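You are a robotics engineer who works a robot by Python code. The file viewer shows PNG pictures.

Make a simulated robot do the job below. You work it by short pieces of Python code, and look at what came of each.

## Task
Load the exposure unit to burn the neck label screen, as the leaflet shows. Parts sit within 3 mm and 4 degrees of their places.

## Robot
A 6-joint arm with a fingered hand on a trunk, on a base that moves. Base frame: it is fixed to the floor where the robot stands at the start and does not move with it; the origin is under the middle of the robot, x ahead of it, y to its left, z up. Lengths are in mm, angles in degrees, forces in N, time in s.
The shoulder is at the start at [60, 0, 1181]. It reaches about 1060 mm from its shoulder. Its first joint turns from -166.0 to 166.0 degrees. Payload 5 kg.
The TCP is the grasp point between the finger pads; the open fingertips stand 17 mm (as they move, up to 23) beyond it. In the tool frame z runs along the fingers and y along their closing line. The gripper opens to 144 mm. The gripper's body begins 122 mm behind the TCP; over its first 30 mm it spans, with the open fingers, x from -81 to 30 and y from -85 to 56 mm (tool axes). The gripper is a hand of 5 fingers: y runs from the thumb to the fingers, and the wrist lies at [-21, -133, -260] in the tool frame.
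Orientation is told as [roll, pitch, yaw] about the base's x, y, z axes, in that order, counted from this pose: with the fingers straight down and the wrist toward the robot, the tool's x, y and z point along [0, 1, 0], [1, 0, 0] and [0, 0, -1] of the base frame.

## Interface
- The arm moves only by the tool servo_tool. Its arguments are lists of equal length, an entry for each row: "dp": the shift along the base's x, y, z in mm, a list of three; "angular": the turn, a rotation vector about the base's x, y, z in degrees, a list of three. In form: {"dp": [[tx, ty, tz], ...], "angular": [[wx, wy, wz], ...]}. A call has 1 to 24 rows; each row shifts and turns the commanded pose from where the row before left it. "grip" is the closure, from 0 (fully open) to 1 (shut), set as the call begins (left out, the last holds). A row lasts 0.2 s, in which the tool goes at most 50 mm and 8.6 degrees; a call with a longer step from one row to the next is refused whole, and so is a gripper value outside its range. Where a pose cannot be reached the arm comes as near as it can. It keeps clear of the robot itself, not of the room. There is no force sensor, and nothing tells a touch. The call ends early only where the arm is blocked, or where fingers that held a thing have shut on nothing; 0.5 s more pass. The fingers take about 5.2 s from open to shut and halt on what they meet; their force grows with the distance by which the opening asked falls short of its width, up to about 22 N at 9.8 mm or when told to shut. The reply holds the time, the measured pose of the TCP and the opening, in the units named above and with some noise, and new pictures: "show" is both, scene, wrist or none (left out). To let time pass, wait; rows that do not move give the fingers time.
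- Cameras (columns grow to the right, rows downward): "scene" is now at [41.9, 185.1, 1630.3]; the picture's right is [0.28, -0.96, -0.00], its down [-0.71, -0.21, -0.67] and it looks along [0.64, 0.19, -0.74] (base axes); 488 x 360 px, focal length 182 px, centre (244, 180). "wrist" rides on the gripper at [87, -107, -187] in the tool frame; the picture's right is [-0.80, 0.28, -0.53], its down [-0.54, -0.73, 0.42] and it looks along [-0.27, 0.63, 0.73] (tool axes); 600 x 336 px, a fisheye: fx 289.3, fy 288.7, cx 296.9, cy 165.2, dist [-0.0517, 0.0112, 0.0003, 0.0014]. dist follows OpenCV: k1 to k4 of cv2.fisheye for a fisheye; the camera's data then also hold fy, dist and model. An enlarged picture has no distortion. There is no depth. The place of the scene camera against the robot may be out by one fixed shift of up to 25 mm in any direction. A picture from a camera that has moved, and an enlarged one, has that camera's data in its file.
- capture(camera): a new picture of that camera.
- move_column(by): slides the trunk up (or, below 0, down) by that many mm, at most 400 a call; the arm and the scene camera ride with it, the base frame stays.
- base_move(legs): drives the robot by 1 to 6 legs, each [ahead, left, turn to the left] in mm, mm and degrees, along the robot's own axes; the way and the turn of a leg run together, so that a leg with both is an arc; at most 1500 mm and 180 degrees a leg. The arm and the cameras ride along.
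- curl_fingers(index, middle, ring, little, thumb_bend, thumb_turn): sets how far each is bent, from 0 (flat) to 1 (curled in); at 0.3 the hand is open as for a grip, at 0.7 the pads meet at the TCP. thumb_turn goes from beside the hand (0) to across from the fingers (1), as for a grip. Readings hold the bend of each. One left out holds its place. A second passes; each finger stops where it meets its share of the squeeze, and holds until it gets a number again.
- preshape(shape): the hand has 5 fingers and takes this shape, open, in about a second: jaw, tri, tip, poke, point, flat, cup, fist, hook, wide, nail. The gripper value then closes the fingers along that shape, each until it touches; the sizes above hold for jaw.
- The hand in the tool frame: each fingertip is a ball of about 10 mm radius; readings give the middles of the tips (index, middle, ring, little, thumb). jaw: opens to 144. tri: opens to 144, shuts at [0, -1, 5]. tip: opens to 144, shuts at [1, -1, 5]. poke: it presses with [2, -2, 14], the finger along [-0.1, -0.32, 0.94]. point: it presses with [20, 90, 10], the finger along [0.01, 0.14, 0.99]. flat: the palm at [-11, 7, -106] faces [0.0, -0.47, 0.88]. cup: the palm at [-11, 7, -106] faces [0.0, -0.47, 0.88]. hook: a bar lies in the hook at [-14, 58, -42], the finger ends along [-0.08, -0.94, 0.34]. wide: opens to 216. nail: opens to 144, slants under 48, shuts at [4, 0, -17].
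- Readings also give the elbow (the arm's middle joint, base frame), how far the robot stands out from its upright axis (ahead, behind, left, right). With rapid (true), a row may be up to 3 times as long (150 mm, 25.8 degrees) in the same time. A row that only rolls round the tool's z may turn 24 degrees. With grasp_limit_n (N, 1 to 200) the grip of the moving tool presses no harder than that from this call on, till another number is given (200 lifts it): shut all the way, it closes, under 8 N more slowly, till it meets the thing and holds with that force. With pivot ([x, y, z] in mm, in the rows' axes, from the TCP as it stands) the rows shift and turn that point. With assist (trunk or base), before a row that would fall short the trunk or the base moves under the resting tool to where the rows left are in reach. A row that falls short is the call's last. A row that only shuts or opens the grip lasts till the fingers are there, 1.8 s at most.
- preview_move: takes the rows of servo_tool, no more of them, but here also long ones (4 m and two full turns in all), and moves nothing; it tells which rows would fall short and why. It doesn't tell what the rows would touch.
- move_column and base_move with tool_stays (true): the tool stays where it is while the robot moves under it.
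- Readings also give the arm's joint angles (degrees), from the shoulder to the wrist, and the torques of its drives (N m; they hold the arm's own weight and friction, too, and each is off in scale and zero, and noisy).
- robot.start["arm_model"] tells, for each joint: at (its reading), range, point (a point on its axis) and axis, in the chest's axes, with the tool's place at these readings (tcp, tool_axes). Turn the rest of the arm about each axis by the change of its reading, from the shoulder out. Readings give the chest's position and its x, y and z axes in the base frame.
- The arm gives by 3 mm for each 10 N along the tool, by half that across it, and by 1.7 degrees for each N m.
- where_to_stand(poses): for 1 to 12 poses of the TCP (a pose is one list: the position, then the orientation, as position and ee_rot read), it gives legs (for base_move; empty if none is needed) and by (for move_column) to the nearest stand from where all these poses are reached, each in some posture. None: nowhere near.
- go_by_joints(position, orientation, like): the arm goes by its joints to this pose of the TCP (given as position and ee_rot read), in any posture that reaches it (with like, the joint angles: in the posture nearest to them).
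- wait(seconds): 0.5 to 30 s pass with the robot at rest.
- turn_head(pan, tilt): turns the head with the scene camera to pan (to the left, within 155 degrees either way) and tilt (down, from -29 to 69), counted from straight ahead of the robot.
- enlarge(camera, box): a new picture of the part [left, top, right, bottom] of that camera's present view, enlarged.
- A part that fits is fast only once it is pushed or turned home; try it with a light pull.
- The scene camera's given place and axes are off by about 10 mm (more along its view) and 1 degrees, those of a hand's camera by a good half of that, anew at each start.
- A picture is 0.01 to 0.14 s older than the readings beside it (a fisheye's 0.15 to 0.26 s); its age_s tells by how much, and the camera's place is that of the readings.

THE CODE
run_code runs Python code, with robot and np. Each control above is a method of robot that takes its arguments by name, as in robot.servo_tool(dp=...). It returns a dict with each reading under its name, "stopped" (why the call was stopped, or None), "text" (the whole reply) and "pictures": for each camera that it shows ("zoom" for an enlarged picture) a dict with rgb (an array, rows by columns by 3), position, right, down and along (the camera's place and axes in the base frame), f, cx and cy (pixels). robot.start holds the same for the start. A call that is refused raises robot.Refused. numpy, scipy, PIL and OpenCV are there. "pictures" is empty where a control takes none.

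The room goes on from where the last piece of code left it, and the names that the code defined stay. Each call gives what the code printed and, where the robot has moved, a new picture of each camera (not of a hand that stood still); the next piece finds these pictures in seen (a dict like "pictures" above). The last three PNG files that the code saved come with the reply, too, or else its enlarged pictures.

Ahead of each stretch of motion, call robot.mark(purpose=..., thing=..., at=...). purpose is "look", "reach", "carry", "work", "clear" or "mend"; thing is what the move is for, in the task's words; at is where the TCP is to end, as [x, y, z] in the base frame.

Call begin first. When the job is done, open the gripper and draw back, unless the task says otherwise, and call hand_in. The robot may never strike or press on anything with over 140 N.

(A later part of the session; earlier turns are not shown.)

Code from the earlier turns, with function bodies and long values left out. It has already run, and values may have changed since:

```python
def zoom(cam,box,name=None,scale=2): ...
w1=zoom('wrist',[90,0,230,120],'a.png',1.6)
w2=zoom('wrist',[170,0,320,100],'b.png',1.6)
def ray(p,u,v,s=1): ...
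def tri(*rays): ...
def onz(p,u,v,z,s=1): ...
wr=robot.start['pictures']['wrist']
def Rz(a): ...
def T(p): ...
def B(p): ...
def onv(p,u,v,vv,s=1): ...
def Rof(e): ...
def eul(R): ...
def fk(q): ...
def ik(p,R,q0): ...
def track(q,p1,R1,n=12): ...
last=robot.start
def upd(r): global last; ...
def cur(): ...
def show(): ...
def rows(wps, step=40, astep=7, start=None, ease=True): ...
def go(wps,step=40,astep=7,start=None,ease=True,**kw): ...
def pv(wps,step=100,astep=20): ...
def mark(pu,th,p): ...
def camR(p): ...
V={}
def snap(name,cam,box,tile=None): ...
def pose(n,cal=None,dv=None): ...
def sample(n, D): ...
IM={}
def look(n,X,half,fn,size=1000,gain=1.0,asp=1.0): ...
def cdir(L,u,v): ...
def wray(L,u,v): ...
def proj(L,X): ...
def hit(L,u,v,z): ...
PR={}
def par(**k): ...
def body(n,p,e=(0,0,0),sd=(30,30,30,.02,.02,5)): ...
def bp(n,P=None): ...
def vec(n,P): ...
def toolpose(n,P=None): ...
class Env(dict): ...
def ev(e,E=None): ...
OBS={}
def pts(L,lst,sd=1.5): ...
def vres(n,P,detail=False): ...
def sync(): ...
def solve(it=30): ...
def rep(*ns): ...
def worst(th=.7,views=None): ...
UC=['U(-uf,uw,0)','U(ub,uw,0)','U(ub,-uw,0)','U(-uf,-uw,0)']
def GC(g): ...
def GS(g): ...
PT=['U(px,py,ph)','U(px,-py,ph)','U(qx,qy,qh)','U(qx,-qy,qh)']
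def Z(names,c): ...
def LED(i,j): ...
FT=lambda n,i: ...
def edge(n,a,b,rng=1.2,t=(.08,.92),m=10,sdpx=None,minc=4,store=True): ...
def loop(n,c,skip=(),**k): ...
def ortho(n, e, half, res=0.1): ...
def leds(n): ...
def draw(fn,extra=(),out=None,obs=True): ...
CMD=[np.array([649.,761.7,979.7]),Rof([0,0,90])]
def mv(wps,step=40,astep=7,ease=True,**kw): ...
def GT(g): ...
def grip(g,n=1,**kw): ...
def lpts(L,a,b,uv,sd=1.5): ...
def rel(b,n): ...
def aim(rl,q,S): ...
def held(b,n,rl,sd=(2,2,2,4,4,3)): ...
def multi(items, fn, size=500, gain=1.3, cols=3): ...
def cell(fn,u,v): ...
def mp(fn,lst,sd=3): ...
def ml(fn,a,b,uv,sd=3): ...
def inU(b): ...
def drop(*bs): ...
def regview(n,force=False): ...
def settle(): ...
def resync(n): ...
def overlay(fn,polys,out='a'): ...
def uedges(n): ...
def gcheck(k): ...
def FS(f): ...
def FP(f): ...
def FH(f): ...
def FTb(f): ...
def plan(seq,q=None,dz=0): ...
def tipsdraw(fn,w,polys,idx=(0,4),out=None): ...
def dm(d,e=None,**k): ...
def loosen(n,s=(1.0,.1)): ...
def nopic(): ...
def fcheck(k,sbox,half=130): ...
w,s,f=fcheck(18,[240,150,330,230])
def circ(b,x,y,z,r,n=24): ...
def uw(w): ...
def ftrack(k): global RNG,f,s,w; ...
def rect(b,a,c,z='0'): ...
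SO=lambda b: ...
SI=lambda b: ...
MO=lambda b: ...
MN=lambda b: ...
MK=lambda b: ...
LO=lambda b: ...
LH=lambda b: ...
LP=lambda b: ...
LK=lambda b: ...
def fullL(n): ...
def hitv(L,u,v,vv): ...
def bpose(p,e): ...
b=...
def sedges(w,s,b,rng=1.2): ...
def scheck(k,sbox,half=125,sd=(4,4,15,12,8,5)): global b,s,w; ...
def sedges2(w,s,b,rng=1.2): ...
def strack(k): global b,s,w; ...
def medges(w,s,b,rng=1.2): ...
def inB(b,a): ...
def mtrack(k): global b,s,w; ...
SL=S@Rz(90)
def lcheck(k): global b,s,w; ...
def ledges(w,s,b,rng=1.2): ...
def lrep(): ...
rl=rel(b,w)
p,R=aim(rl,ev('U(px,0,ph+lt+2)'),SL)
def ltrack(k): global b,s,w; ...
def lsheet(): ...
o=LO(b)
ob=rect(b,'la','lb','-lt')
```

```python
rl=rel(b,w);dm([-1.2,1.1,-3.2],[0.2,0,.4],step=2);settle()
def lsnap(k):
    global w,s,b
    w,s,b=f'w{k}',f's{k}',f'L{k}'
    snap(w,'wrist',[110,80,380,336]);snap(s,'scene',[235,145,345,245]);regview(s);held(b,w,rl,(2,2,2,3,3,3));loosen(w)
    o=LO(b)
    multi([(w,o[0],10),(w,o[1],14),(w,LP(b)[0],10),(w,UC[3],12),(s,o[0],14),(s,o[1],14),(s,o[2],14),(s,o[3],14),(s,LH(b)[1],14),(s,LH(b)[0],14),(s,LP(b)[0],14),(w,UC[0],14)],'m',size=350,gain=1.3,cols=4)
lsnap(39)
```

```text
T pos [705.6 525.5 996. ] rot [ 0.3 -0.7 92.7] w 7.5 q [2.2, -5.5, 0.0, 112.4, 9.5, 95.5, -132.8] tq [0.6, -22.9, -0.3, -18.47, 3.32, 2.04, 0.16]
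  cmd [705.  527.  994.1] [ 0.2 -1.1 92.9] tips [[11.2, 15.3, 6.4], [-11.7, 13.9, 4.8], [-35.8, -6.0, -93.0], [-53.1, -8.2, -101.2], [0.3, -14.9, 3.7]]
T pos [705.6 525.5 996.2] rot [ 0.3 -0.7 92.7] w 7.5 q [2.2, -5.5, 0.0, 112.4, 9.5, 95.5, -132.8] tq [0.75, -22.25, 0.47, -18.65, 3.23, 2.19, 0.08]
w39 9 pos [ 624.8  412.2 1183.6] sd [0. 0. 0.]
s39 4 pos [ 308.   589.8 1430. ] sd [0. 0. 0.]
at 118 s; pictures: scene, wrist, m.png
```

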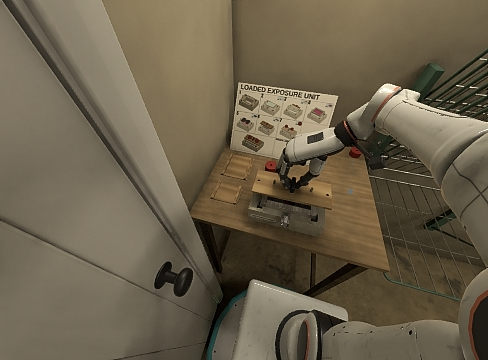

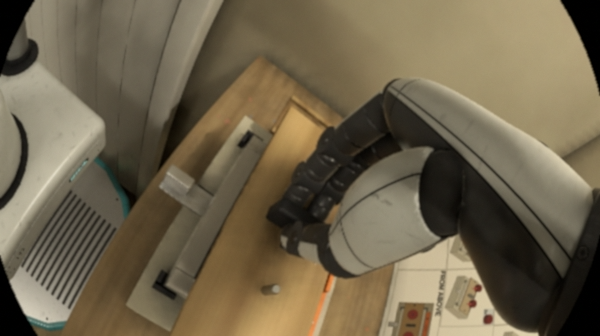

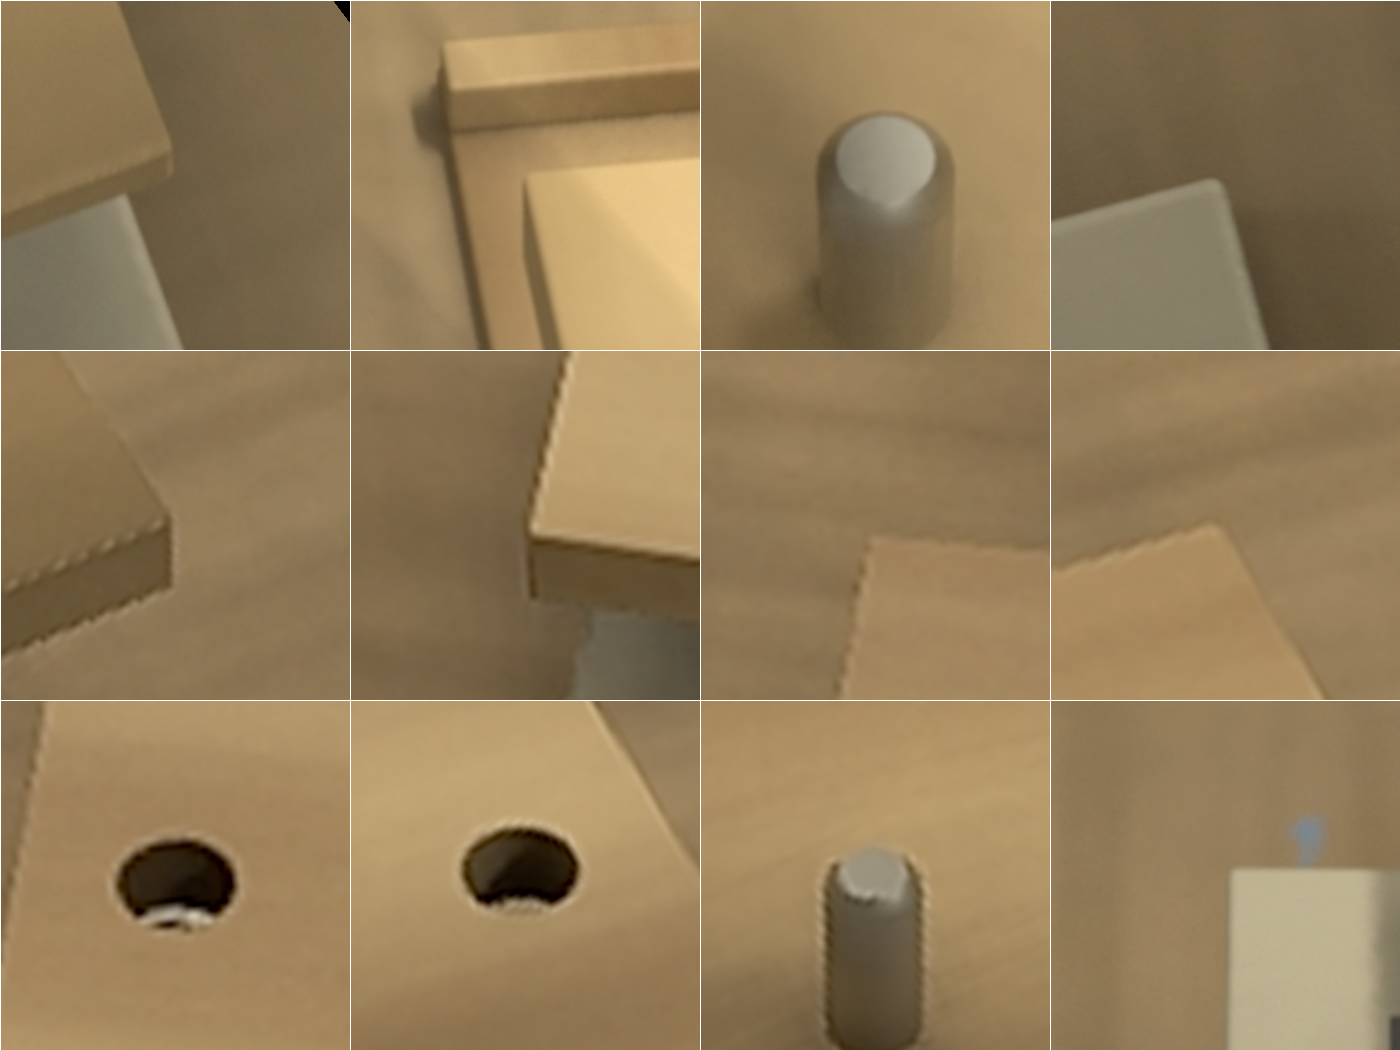

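```python
o=LO(b);ob=rect(b,'la','lb','-lt')
mp('m',[(o[0],171,149),(ob[0],174,174),(o[1],525,175),(LP(b)[0],886,160),(UC[3],1221,176),(UC[0],1231,869),(o[0],172,514),(ob[0],172,585),(o[1],528,531),(ob[1],531,597),(o[2],871,534),(o[3],1216,519),(LH(b)[1],176,885),(LH(b)[0],521,871),(LP(b)[0],873,874)],2)
solve(10);print(ledges(w,s,b,.6),edge(w,UC[0],UC[1],t=(.02,.2)));solve(10);worst(.35,views=[w,s]);lrep();nopic()
```

```text
cost 690.2 n 3847 9
[10, 10, 10, 10, 10, 10, 10, 10, 10, 10, 10, 10, 10, 10, 10] 10
cost 705.7 n 4007 6
w39 []
s39 []
(array([ 0.3, -0.5, 56.3]), array([ 0.2,  0.4, 90.4])) [array([-0.7, -0.3,  0.3]), array([ 1. , -0.8,  1.8])]
at 118 s; pictures: n.png
```

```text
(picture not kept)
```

```python
rl=rel(b,w);dm([0,0.3,-9],[0.2,0,-.2],step=2.5);settle();drop('L38');lsnap(40)
```

```text
T pos [706.2 526.2 988.9] rot [ 0.4 -0.8 92.7] w 7.5 q [2.3, -5.4, 0.0, 113.4, 10.1, 94.3, -133.1] tq [0.25, -22.68, 0.04, -18.0, 3.09, 2.11, 0.12]
  cmd [705.  527.3 985.1] [ 0.2 -1.3 92.7] tips [[11.2, 15.3, 6.4], [-11.7, 13.9, 4.8], [-35.8, -6.0, -93.0], [-53.1, -8.2, -101.2], [0.2, -14.6, 3.9]]
T pos [705.2 526.8 988.7] rot [ 0.4 -1.2 92.6] w 7.5 q [2.4, -5.3, 0.0, 113.6, 10.4, 94.5, -133.4] tq [0.95, -21.02, -0.11, -18.63, 3.3, 2.51, 0.05]
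w40 9 pos [ 625.   411.4 1173.7] sd [0. 0. 0.]
s40 4 pos [ 308.1  589.8 1430. ] sd [0. 0. 0.]
at 120 s; pictures: scene, wrist, m.png
```

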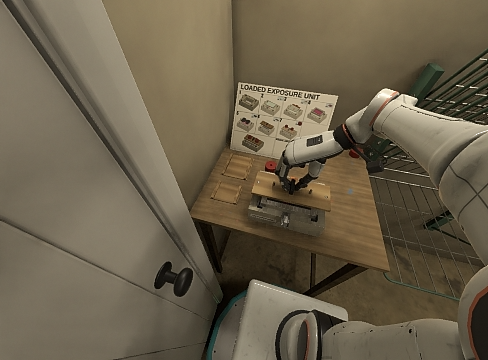

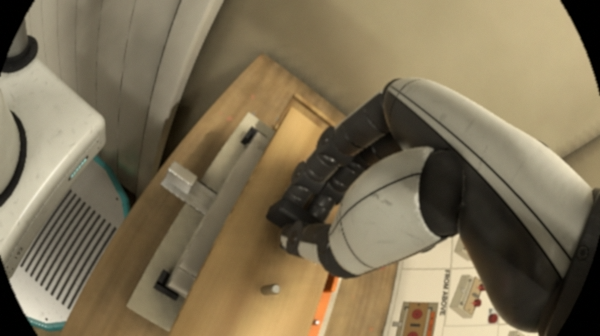

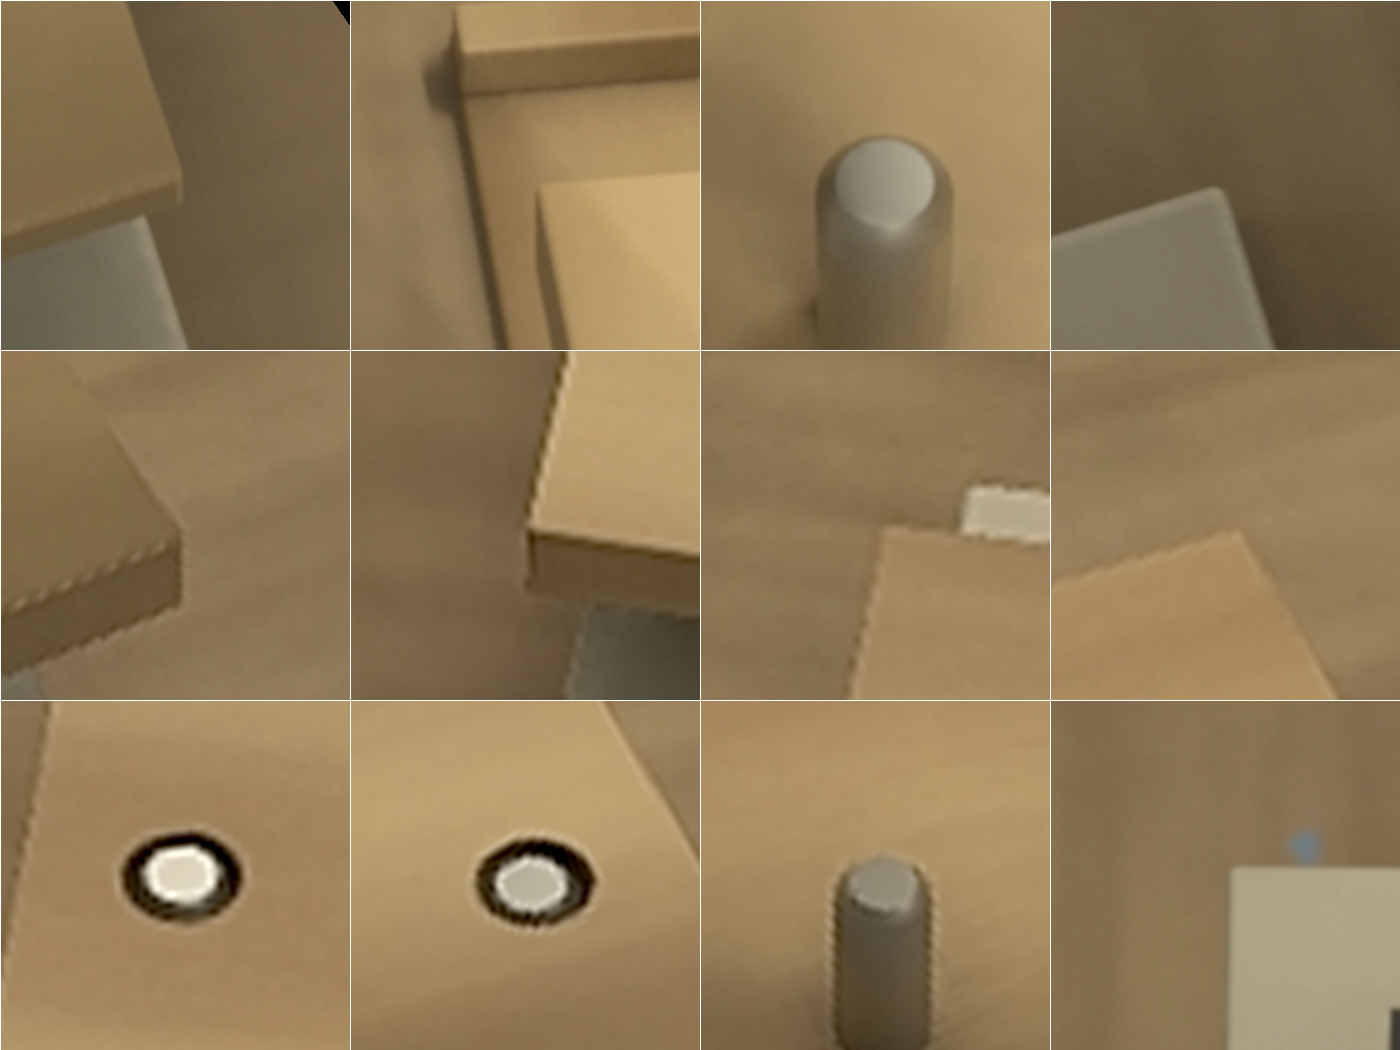

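```python
drop('L40');dm([0,0,-14.5],step=3.5);settle();lsnap(41)
```

```text
T pos [705.  525.7 973.6] rot [ 0.4 -1.2 92.6] w 7.5 q [2.4, -4.7, 0.0, 114.9, 11.6, 92.5, -133.7] tq [-0.2, -19.85, -0.26, -16.62, 3.03, 1.33, 0.0]
  cmd [705.  527.3 970.6] [ 0.2 -1.3 92.7] tips [[10.8, 15.0, 4.8], [-11.7, 13.9, 4.8], [-35.8, -6.0, -93.0], [-53.1, -8.2, -101.2], [0.2, -14.6, 3.9]]
T pos [704.9 525.6 973.6] rot [ 0.4 -1.2 92.6] w 7.5 q [2.4, -4.7, 0.0, 114.9, 11.6, 92.5, -133.7] tq [0.02, -20.21, -0.47, -16.47, 2.95, 1.52, 0.04]
w41 9 pos [ 622.4  412.6 1160.6] sd [0. 0. 0.]
s41 4 pos [ 307.6  589.6 1430. ] sd [0. 0. 0.]
at 122 s; pictures: scene, wrist, m.png
```

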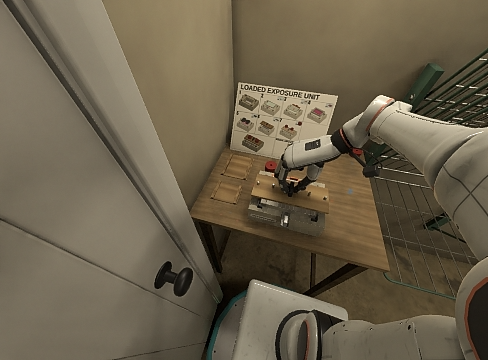

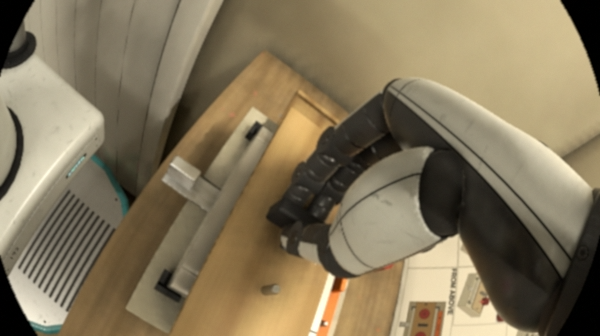

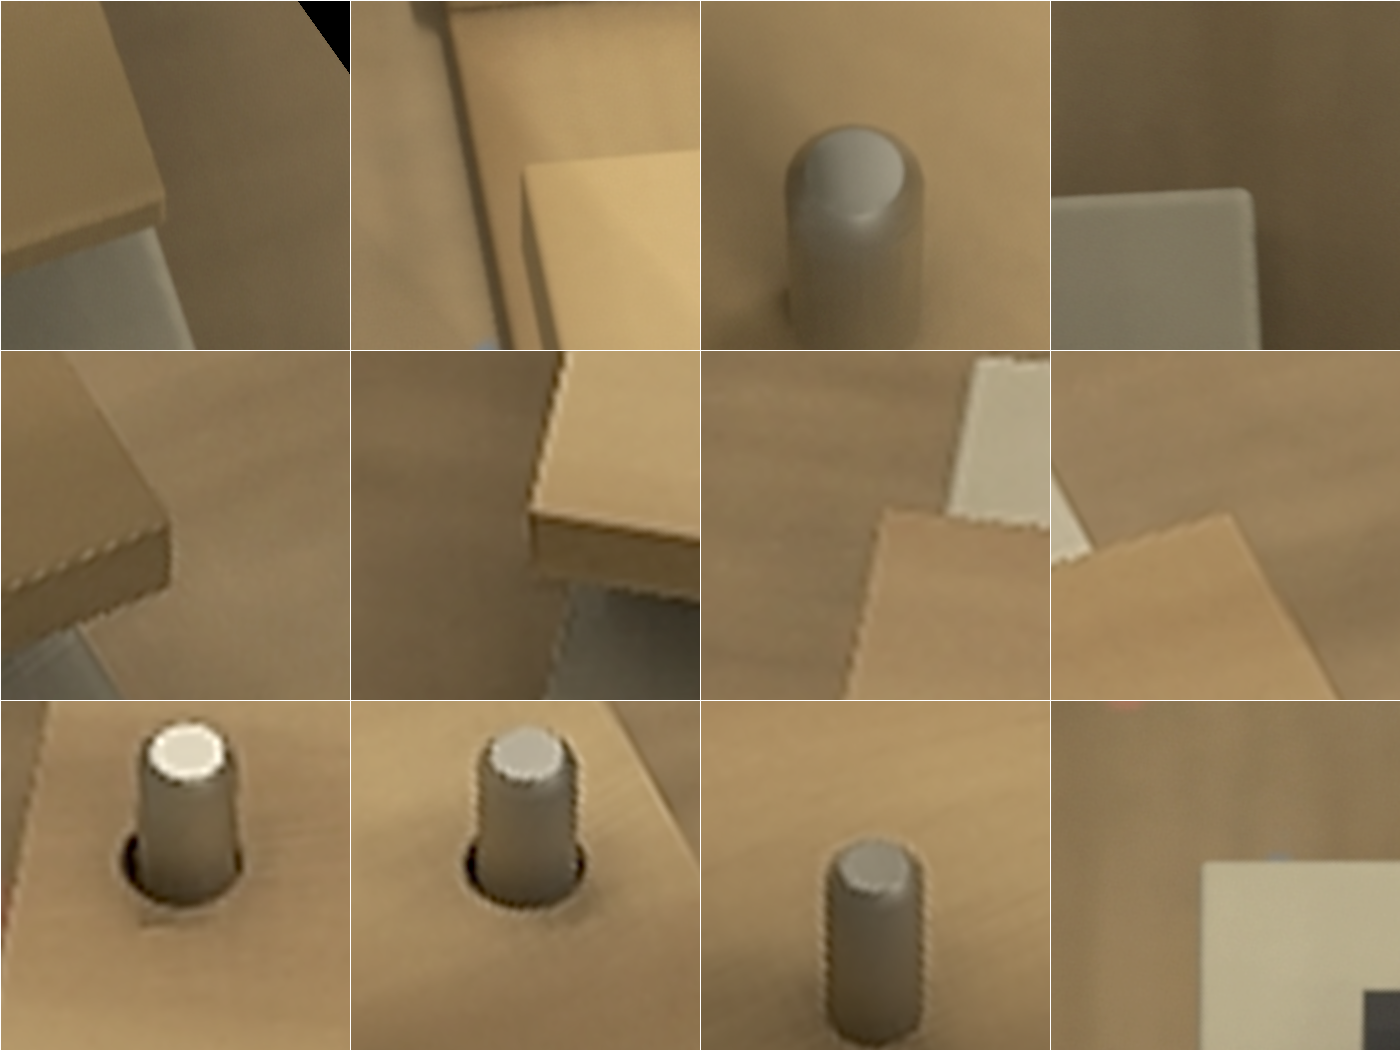

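```python
o=LO(b);ob=rect(b,'la','lb','-lt')
mp('m',[(o[0],164,196),(ob[0],166,219),(o[1],524,165),(LP(b)[0],855,170),(UC[3],1250,186),(UC[0],1203,861),(o[0],172,521),(ob[0],171,585),(o[1],529,509),(ob[1],531,574),(o[2],883,508),(o[3],1230,511),(LP(b)[0],874,865),(PT[0],188,753),(PT[1],528,754)],2)
solve(10);print(ledges(w,s,b,.6),edge(w,UC[0],UC[1],t=(.02,.2)));solve(10);worst(.35,views=[w,s]);lrep()
snap('s42','scene',[330,50,488,200]);regview('s42')
multi([('s23',[1120,170,900],150),('s28',[1120,170,900],150),('w28',[1120,170,900],150),('w35',[1120,170,900],150)],'m',size=700,gain=1.6,cols=2)
V['w0']=dict(cam='wrist',tiles=[w1,w2],full=wr,o=T(wr['position']),R=camR(wr),rd=robot.start)
multi([('s0',[1120,170,900],170),('w0',[1120,170,900],170)],'m2',size=700,gain=1.6,cols=2)
```

```text
cost 689.9 n 3924 9
[10, 10, 10, 10, 10, 9, 10, 10, 10, 10, 10, 10, 10, 10, 10] 10
cost 708.0 n 4083 6
w41 []
s41 []
(array([-0.6,  0.5, 34.4]), array([ 0. ,  0. , 90.1])) [array([ -0.9,   0.5, -21. ]), array([ -0.5,   0.4, -20.9])]
s42 9 pos [ 307.6  589.6 1430. ] sd [0. 0. 0.]
at 122 s; pictures: m.png, m2.png
```

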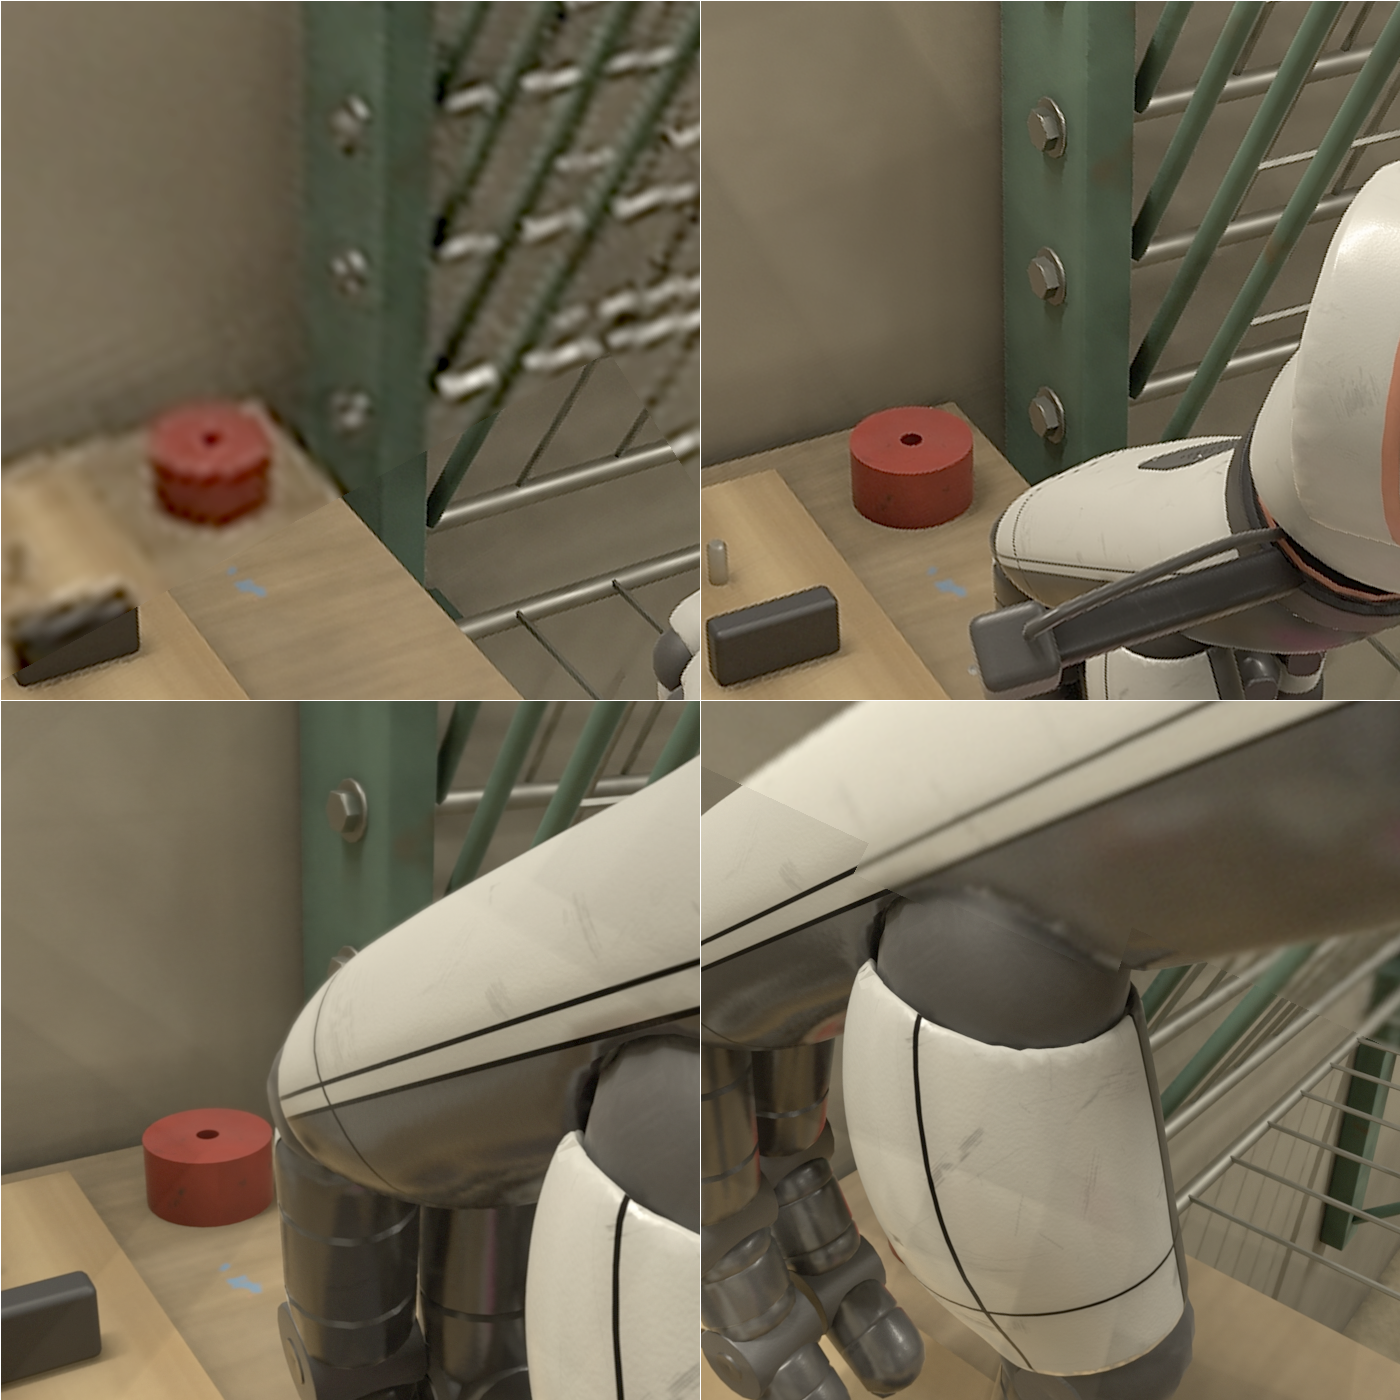

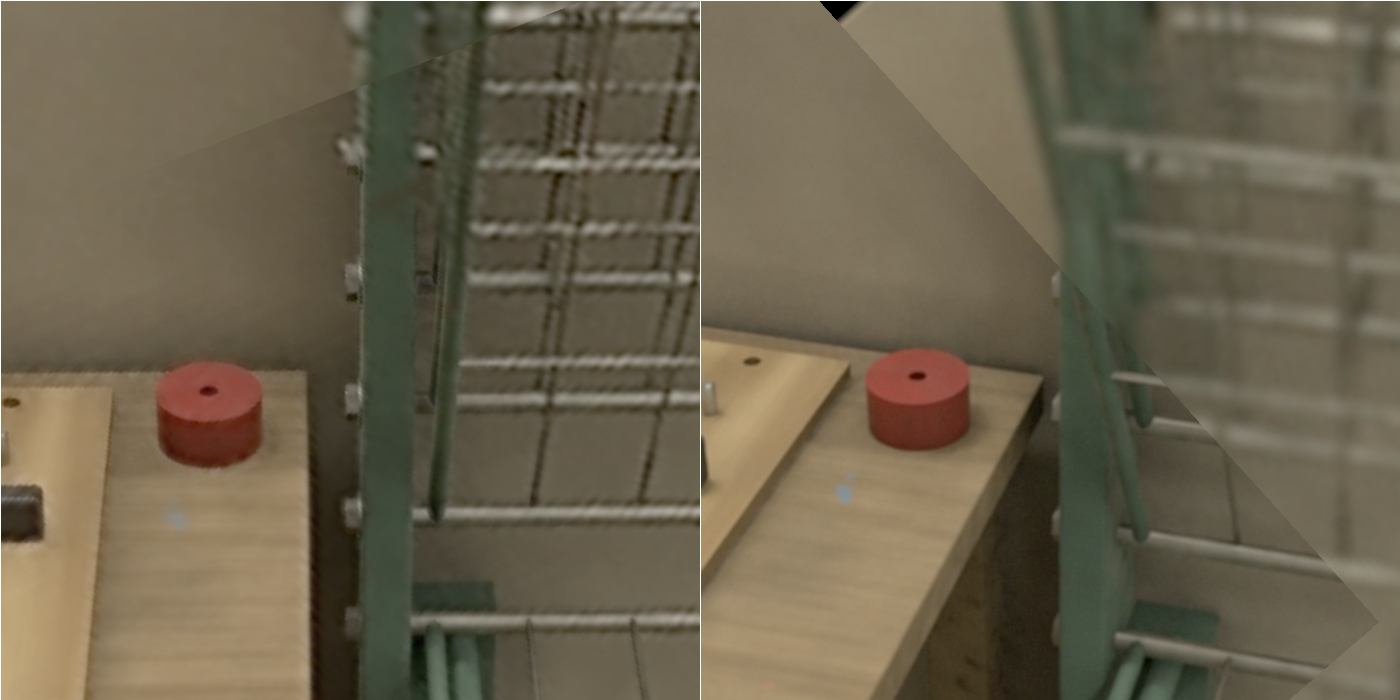

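```python
def mr(fn,u,v): return wray(*cell(fn,u,v))
def mh_(fn,u,v,z): return hit(*cell(fn,u,v),z)
X,e=tri(mr('m',1048,127),mr('m',348,809));print('bolt',X,e)
print('table corner',mh_('m',952,402,850.5),mh_('m',703,468,850.5),mh_('m',3,1175,850.5),mh_('m2',306,371,850.5),mh_('m2',1044,375,850.5))
print('w2',mh_('m',911,439,878),mh_('m',207,1134,878),mh_('m2',208,391,878),mh_('m2',917,376,878))
for vv in(X[1],):
    print('post',[hitv(*cell('m',u,v),vv) for u,v in[(1002,200),(1087,200),(300,850),(390,850)]])
print('post front v',[ (lambda o,d:(o+d*(1100-o[0])/d[0]))(*mr('m2',u,300)) for u in(362,414,455)])
# weight size
L=cell('m',207,1134)[0];print(np.linalg.norm(hit(L,142,435,878)-hit(L,273,435,878)),np.linalg.norm(hit(IM['s3u'],160,272,878)-hit(IM['s3u'],288,270,878)))
look('w30',[892,618,868],40,'a',size=700);par(wr=27,wt=28)
draw('a',[circ('W','w1x','w1y','wh',27),circ('W','w1x','w1y','tz',27),circ('W','w1x','w1y','wh',4.8)],obs=False)
```

```text
bolt [1129.6  166.  1000.6] [0.1, 0.1]
table corner [1173.1  192.8  850.5] [1172.7  311.7  850.5] [1171.6  310.5  850.5] [1176.8  192.1  850.5] [1174.1  189.   850.5]
w2 [1114.   238.5  878. ] [1113.8  238.7  878. ] [1117.6  239.5  878. ] [1112.7  236.7  878. ]
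post [array([1174.5,  166. ,  946.1]), array([1094.8,  166. ,  983. ]), array([1175.3,  166. ,  976.2]), array([1094.8,  166. ,  989.9])]
post front v [array([1100. ,  164.5,  941. ]), array([1100. ,  139.9,  940.9]), array([1100. ,  120.6,  940.8])]
52.87811615513836 52.67003895600178
at 122 s; pictures: a.png
```

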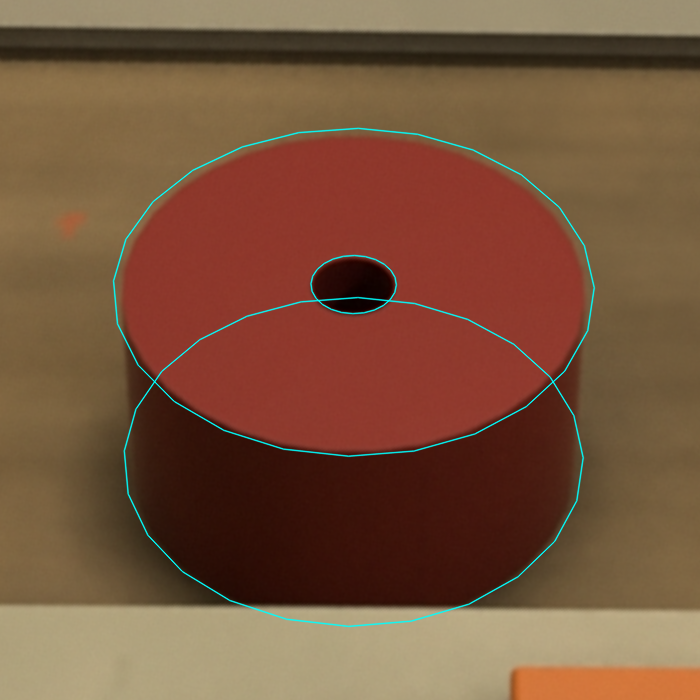

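```python
p,R=toolpose('w3')
for n,u,v,x in [('PIP',158,441,24),('DIP',203,517,23),('MCP',178,290,14),('thumb IP',494,567,15),('thumb MCP',520,460,3),('thumb meta',480,380,5)]:
    o,d=wray(IM['s3g'],u,v);o=R.T@(o-p);d=R.T@d;print(n,o+d*(x-o[0])/d[0])
HS=np.array([[12,41,6,10],[-12,41,6,10],[0,-42,4,12],[12,58,-14,13],[-12,60,-14,13],[12,72,-42,14],[-13,76,-42,14],[14,55,-100,17],[-12,60,-100,17],[-38,55,-105,17],[-62,48,-110,17],[-38,40,-58,14],[-58,32,-68,14],[-37,8,-58,13],[-54,5,-70,13],[2,-57,-30,15],[3,-62,-65,20],[8,-50,-105,26],[-60,0,-150,24],[87,-107,-190,30],[-21,-85,-195,50],[-21,-133,-260,70]],float)
def boxd(P,lo,hi):
    d=np.maximum(np.array(lo)-P,P-np.array(hi));return np.linalg.norm(np.maximum(d,0),axis=1)+np.minimum(d.max(1),0)
def clear(p,R):
    P=p+HS[:,:3]@R.T;r=HS[:,3]
    front=np.maximum((1130-P[:,0])*.906-(P[:,2]-800)*.423,890-P[:,0])
    leaf=np.hypot(np.maximum((969-P[:,0])*.87+(P[:,2]-854)*.494,0),np.maximum(415-P[:,1],0))
    D=dict(wall=1175-P[:,0],post=boxd(P,[1095,135,0],[1180,170,1260]),shelf=np.hypot(np.maximum(P[:,1]-126,0),np.maximum(front,0)),table=P[:,2]-850.5,unit=boxd(P,[621,400,0],[808,652,922]),leaf=leaf)
    return {k:round(float((v-r).min())) for k,v in D.items()}
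def wgrasp(c,e,h=16.5):
    R=Rof(e);return np.array([c[0],c[1],850.5+h])-R@[0,1.2,5],R
for e in ([-25,0,50],[-30,0,45],[-30,0,50],[-30,0,55],[-33,0,55],[-30,-4,50]):
    p,R=wgrasp([1114,238.6],e);print(e,clear(p,R));plan([('  ',p,R)])
for e in ([0,0,0],[0,0,30],[0,0,45],[0,0,60],[0,0,90],[-5,0,70]):
    p,R=wgrasp([892.3,617.7],e);print(e,clear(p,R));plan([('  ',p,R)])
nopic()
```

```text
PIP [ 24.   57.6 -51.4]
DIP [ 23.   46.5 -18.5]
MCP [  14.    47.6 -110. ]
thumb IP [ 15.  -52.8 -29.3]
thumb MCP [  3.  -56.2 -68. ]
thumb meta [  5.  -44.  -99.1]
[-25, 0, 50] {'wall': 5, 'post': 25, 'shelf': 3, 'table': 1, 'unit': 169, 'leaf': 82}
   [  18.7   41.6    0.    68.5   28.6   48.2 -114.2] 0.0 minJ6 48.0 wrist [ 955.3  191.6 1116.3] elbow [ 577.6  319.7 1219.8] cam [ 921.5  258.7 1004.4]
[-30, 0, 45] {'wall': 3, 'post': 28, 'shelf': 38, 'table': 0, 'unit': 143, 'leaf': 76}
   [  16.8   37.4    0.    76.6   33.3   35.  -111. ] 0.0 minJ6 35.0 wrist [ 937.2  220.7 1107.2] elbow [ 563.1  333.4 1238.3] cam [916.  283.5 989.9]
[-30, 0, 50] {'wall': 8, 'post': 25, 'shelf': 23, 'table': 0, 'unit': 153, 'leaf': 77}
   [  18.    38.5    0.    74.8   35.1   40.3 -119.3] 0.0 minJ6 40.0 wrist [ 939.   205.4 1107.2] elbow [ 566.   326.8 1233.6] cam [912.8 266.  989.9]
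[-30, 0, 55] {'wall': 14, 'post': 22, 'shelf': 9, 'table': 0, 'unit': 165, 'leaf': 78}
   [  19.2   39.8    0.    72.6   35.5   45.8 -126.3] 0.0 minJ6 46.0 wrist [ 942.2  190.3 1107.2] elbow [ 570.   320.  1227.6] cam [911.2 248.4 989.9]
[-33, 0, 55] {'wall': 15, 'post': 22, 'shelf': 21, 'table': -1, 'unit': 157, 'leaf': 76}
   [  18.9   38.1    0.    76.3   40.4   41.5 -130.5] 0.0 minJ6 42.0 wrist [ 932.1  197.5 1100.9] elbow [ 563.4  323.7 1235.1] cam [906.1 252.  980.7]
[-30, -4, 50] {'wall': 11, 'post': 25, 'shelf': 20, 'table': 2, 'unit': 152, 'leaf': 81}
   [  19.4   38.     0.    77.    44.1   40.3 -126.8] 0.0 minJ6 40.0 wrist [ 928.4  192.9 1097.3] elbow [ 562.2  321.8 1235.6] cam [907.5 259.7 982. ]
[0, 0, 0] {'wall': 194, 'post': 399, 'shelf': 423, 'table': 6, 'unit': 6, 'leaf': 17}
   [-23.7  10.8   0.  112.  -41.   30.8  42.1] 0.0 minJ6 25.0 wrist [ 758.7  594.  1132.1] elbow [ 423.5  446.6 1321.1] cam [ 784.   705.  1059.3]
[0, 0, 30] {'wall': 194, 'post': 406, 'shelf': 371, 'table': 6, 'unit': 12, 'leaf': 20}
   [-15.2  11.6   0.  111.   16.   26.6 -39.5] 0.0 minJ6 27.0 wrist [ 787.1  529.4 1132.1] elbow [ 432.9  433.1 1319.7] cam [ 754.9  639.2 1059.3]
[0, 0, 45] {'wall': 189, 'post': 371, 'shelf': 339, 'table': 6, 'unit': 20, 'leaf': 26}
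   [-11.7  14.4   0.  107.3  28.8  37.1 -70.8] 0.0 minJ6 37.0 wrist [ 812.7  504.7 1132.1] elbow [ 450.5  429.9 1314. ] cam [ 754.   602.9 1059.3]
[0, 0, 60] {'wall': 189, 'post': 338, 'shelf': 314, 'table': 6, 'unit': 32, 'leaf': 35}
   [ -9.2  18.4   0.  101.8  29.9  50.  -91.6] 0.0 minJ6 50.0 wrist [ 843.9  487.6 1132.1] elbow [ 474.2  428.1 1304.4] cam [ 762.5  567.6 1059.3]
[0, 0, 90] {'wall': 192, 'post': 292, 'shelf': 292, 'table': 6, 'unit': 63, 'leaf': 45}
   [  -7.3   28.6    0.    86.8   19.2   77.3 -122.1] 0.0 minJ6 77.0 wrist [ 914.   479.8 1132.1] elbow [ 529.7  430.4 1272.8] cam [ 805.   509.4 1059.3]
[-5, 0, 70] {'wall': 201, 'post': 338, 'shelf': 315, 'table': 4, 'unit': 36, 'leaf': 41}
   [  -9.3   18.5    0.   101.5   30.    52.4 -103.7] 0.0 minJ6 52.0 wrist [ 844.9  488.9 1133. ] elbow [ 474.9  428.5 1304.1] cam [ 757.8  551.4 1051. ]
at 122 s; pictures: n.png
```

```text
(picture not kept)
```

```python
mark('clear','lid',[740,545,1035])
resync(w);grip(0.78)
PG,Rg=wgrasp([PR['w1x'],PR['w1y']],[0,-1,60],16.5);print(PG)
mv([(CMD[0]+[0,0,40],None)],step=20)
mark('reach','weight',PG)
mv([([760,550,1030],[0,-1,83]),([870,610,985],Rg),(PG+[0,0,70],Rg),(PG+[0,0,30],Rg)],step=30,grip=0.55);settle();print(last['fingertips'])
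body('A',[PR['w1x'],PR['w1y'],PR['wh']],(0,0,0),(3,3,3,.02,.02,.02));par(wr=(26,.5),wt=(28,1))
snap('w43','wrist',[60,60,360,336]);snap('s43','scene',[235,125,345,245]);regview('w43');regview('s43');loosen('w43')
look('w43',ev('A(0,0,0)'),70,'wt',gain=1.3,size=800);look('s43',[780,560,930],170,'st',gain=1.2)
for fn in('wt','st'): tipsdraw(fn,'w43',[circ('A',0,0,0,26),circ('A',0,0,0,4.6)],idx=(0,1,4))
print([ev(FT('w43',i))-ev('A(0,0,0)') for i in(0,1,4)])
```

```text
T pos [705.2 526.5 972.4] rot [ 0.3 -1.2 92.7] w 32.4 q [2.4, -4.6, 0.0, 115.1, 11.6, 92.3, -133.9] tq [1.21, -21.38, -0.09, -17.2, 2.85, 2.06, 0.04]
  tips [[12.7, 26.7, 6.2], [-12.7, 26.1, 6.0], [-34.9, -9.9, -79.5], [-51.3, -11.7, -88.5], [-0.9, -27.8, 3.7]] [0.61, 0.61, 0.95, 0.96, 0.61, 1.0]
[891.5 616.5 872. ]
T pos [ 705.5  526.5 1013.1] rot [ 0.3 -1.2 92.7] w 32.4 q [2.3, -6.1, 0.0, 110.8, 8.6, 98.0, -132.6] tq [1.6, -20.51, -0.04, -18.28, 2.95, 2.01, 0.04]
  cmd [ 705.   526.4 1014.3] [ 0.3 -1.2 92.6] tips [[12.7, 26.7, 6.2], [-12.7, 26.1, 6.0], [-35.0, -9.7, -78.2], [-51.3, -11.7, -88.5], [-0.9, -27.8, 3.7]]
T pos [893.8 616.  898.1] rot [ 0.2 -0.7 60. ] w 63.9 q [-8.8, 16.7, 0.0, 100.1, 27.7, 53.2, -90.4] tq [0.31, -35.83, 0.09, -18.64, 2.26, -0.08, 0.06]
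  cmd [891.5 616.5 902. ] [ 0. -1. 60.] tips [[12.8, 42.2, 5.8], [-12.5, 42.1, 5.3], [-35.0, -9.7, -78.2], [-51.3, -11.7, -88.5], [0.2, -43.8, 4.5]]
T pos [893.9 615.5 897.6] rot [ 0.2 -0.7 60. ] w 63.9 q [-8.7, 16.7, 0.0, 100.2, 27.8, 53.1, -90.5] tq [1.21, -35.25, -0.28, -19.39, 2.17, -0.05, 0.07]
[[12.8, 42.2, 5.8], [-12.5, 42.1, 5.3], [-35.0, -9.7, -78.2], [-51.3, -11.7, -88.5], [0.2, -43.8, 4.5]]
w43 12 pos [ 762.2  563.7 1084.2] sd [0. 0. 0.]
s43 6 pos [ 308.7  590.1 1429.9] sd [0. 0. 0.]
[array([11. , 40.3, 14.3]), array([32.9, 27.6, 14.7]), array([-21.1, -40.5,  14.6])]
at 128 s; pictures: scene, wrist, wt.png, st.png
```

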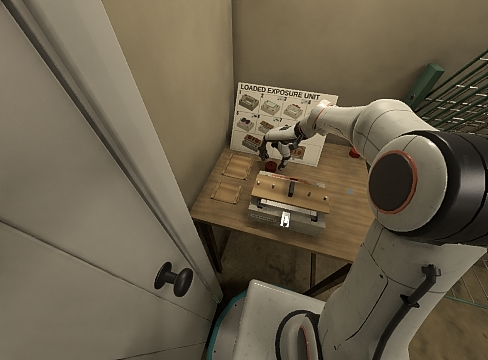

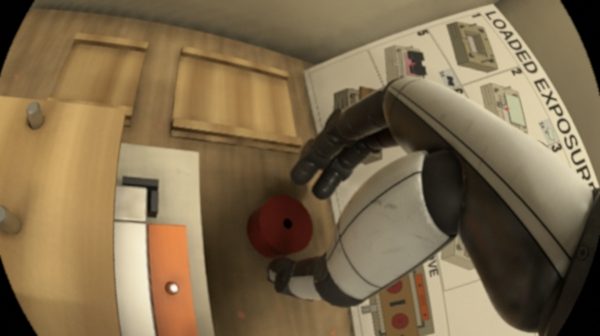

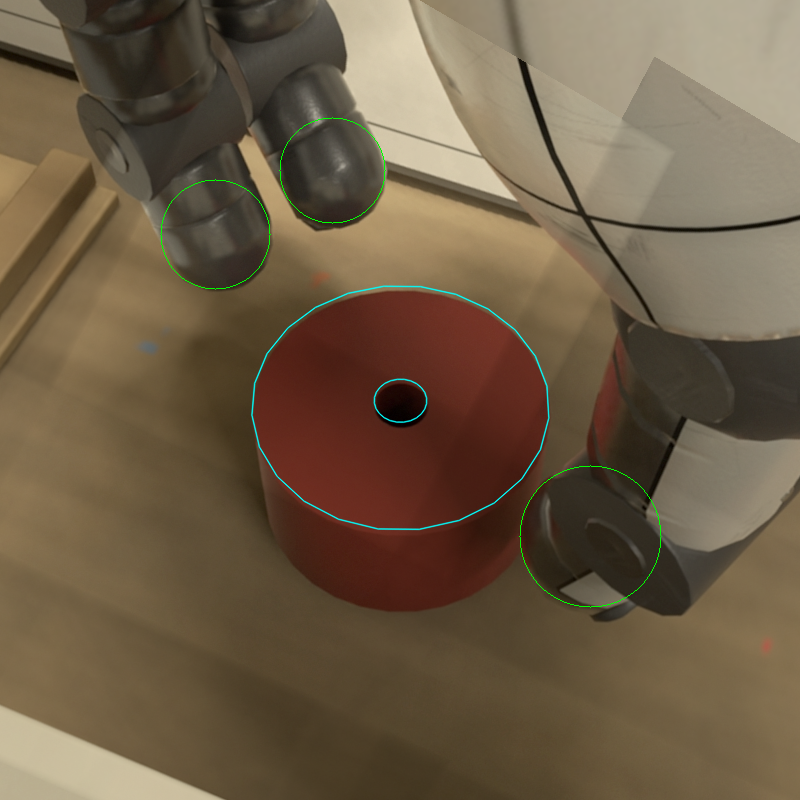

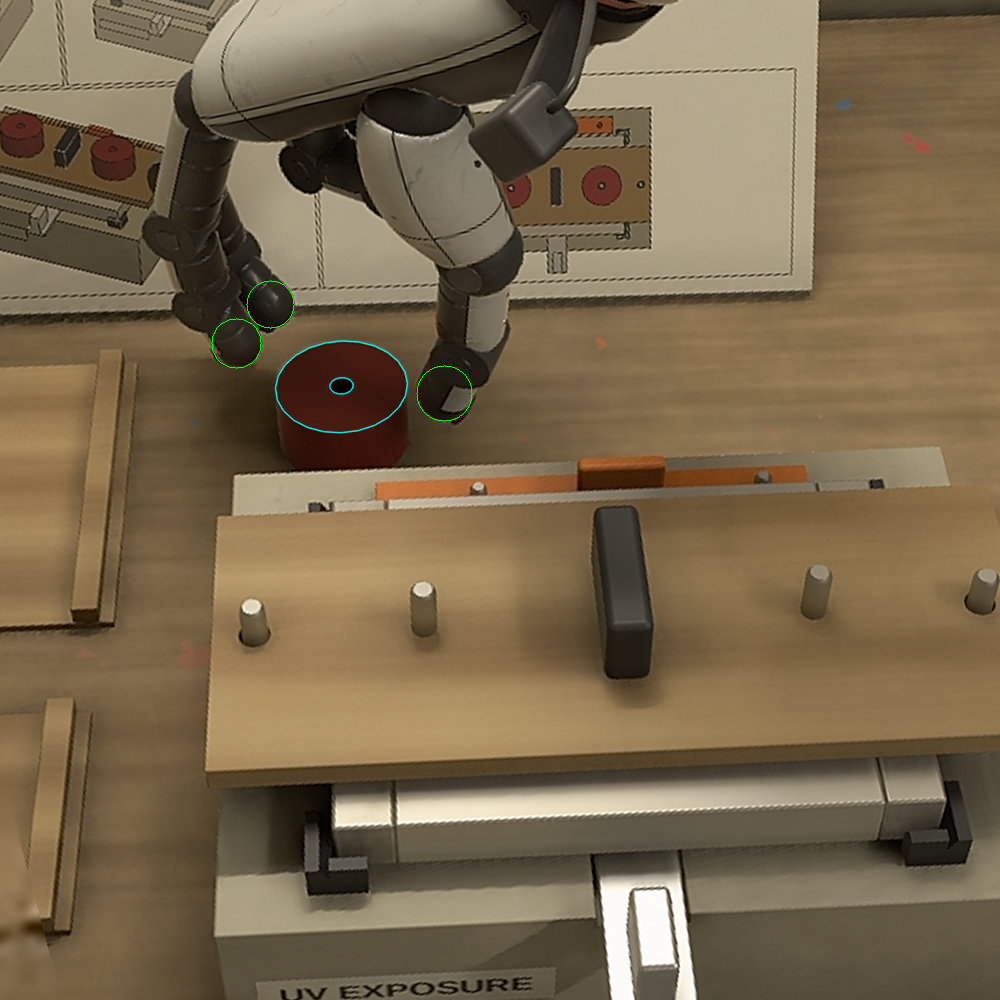

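```python
snap('w43','wrist',[0,60,360,336])
q,S=bp(b);body('LL',q,(0,0,PR[b+'_5']),(2,2,2,.1,.1,1));drop('L39','L41')
pts('st',Z(LO('LL'),[None,(205,772),(218,517)])+Z(LP('LL'),[(820,570),(423,588)])+[(PT[0],251,605),(PT[1],988,574)],1);pts('wt',[('A(0,0,0)',401,404),('W(w1x,w1y,wh)',401,404),('W(r2x,r2y,tz)',767,646)][:2])
multi([('w43',LP('LL')[1],12),('w43',PT[0],12),('w43',LO('LL')[2],12),('w43',UC[1],12),('w43',PT[2],12),('s43',LP('LL')[1],12),('s43',LP('LL')[0],12),('s43',PT[0],12)],'m',size=350,cols=4)
dm([-1.4,1.5,-26.5],step=8);grip(1.0);settle()
snap('w44','wrist',[220,140,350,300]);regview('w44');rl=rel('A','w44');print([ev(FT('w44',i))-ev('A(0,0,0)') for i in(0,1,4)])
look('w44',ev('A(0,0,0)'),70,'wt',gain=1.3,size=600);tipsdraw('wt','w44',[circ('A',0,0,0,26),circ('A',0,0,0,4.6)],idx=(0,1,4))
```

```text
w43 12 pos [ 762.2  563.7 1084.2] sd [0. 0. 0.]
T pos [889.7 617.3 872.4] rot [ 0.2 -0.7 60. ] w 63.9 q [-9.1, 17.9, 0.0, 102.3, 30.9, 50.0, -92.5] tq [1.61, -35.31, -0.13, -18.99, 2.18, 0.14, 0.06]
  cmd [890.1 618.  875.5] [ 0. -1. 60.] tips [[12.8, 42.2, 5.8], [-12.5, 42.1, 5.3], [-35.0, -9.7, -78.2], [-51.3, -11.7, -88.5], [0.2, -43.8, 4.5]]
T pos [889.5 616.3 872.2] rot [ 0.2 -0.8 60. ] w 39.5 q [-9.0, 17.8, 0.0, 102.5, 31.2, 50.0, -92.8] tq [1.25, -37.66, -0.16, -19.84, 2.06, 0.21, 0.12]
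  tips [[11.8, 27.4, 5.8], [-12.9, 29.9, 5.0], [-35.9, -8.4, -91.8], [-52.4, -7.5, -99.2], [-0.4, -33.0, 3.6]] [0.6, 0.59, 1.0, 1.0, 0.58, 1.0]
T pos [889.5 616.3 872.2] rot [ 0.2 -0.8 60. ] w 39.5 q [-9.0, 17.8, 0.0, 102.5, 31.1, 50.0, -92.8] tq [1.21, -37.57, -0.33, -20.22, 2.32, 0.21, 0.08]
w44 4 pos [ 759.2  566.6 1059.3] sd [0. 0. 0.]
[array([  0.7,  29. , -11. ]), array([ 23.4,  18.8, -10.2]), array([-18.9, -29.4,  -9.6])]
at 133 s; pictures: scene, wrist, m.png, wt.png
```

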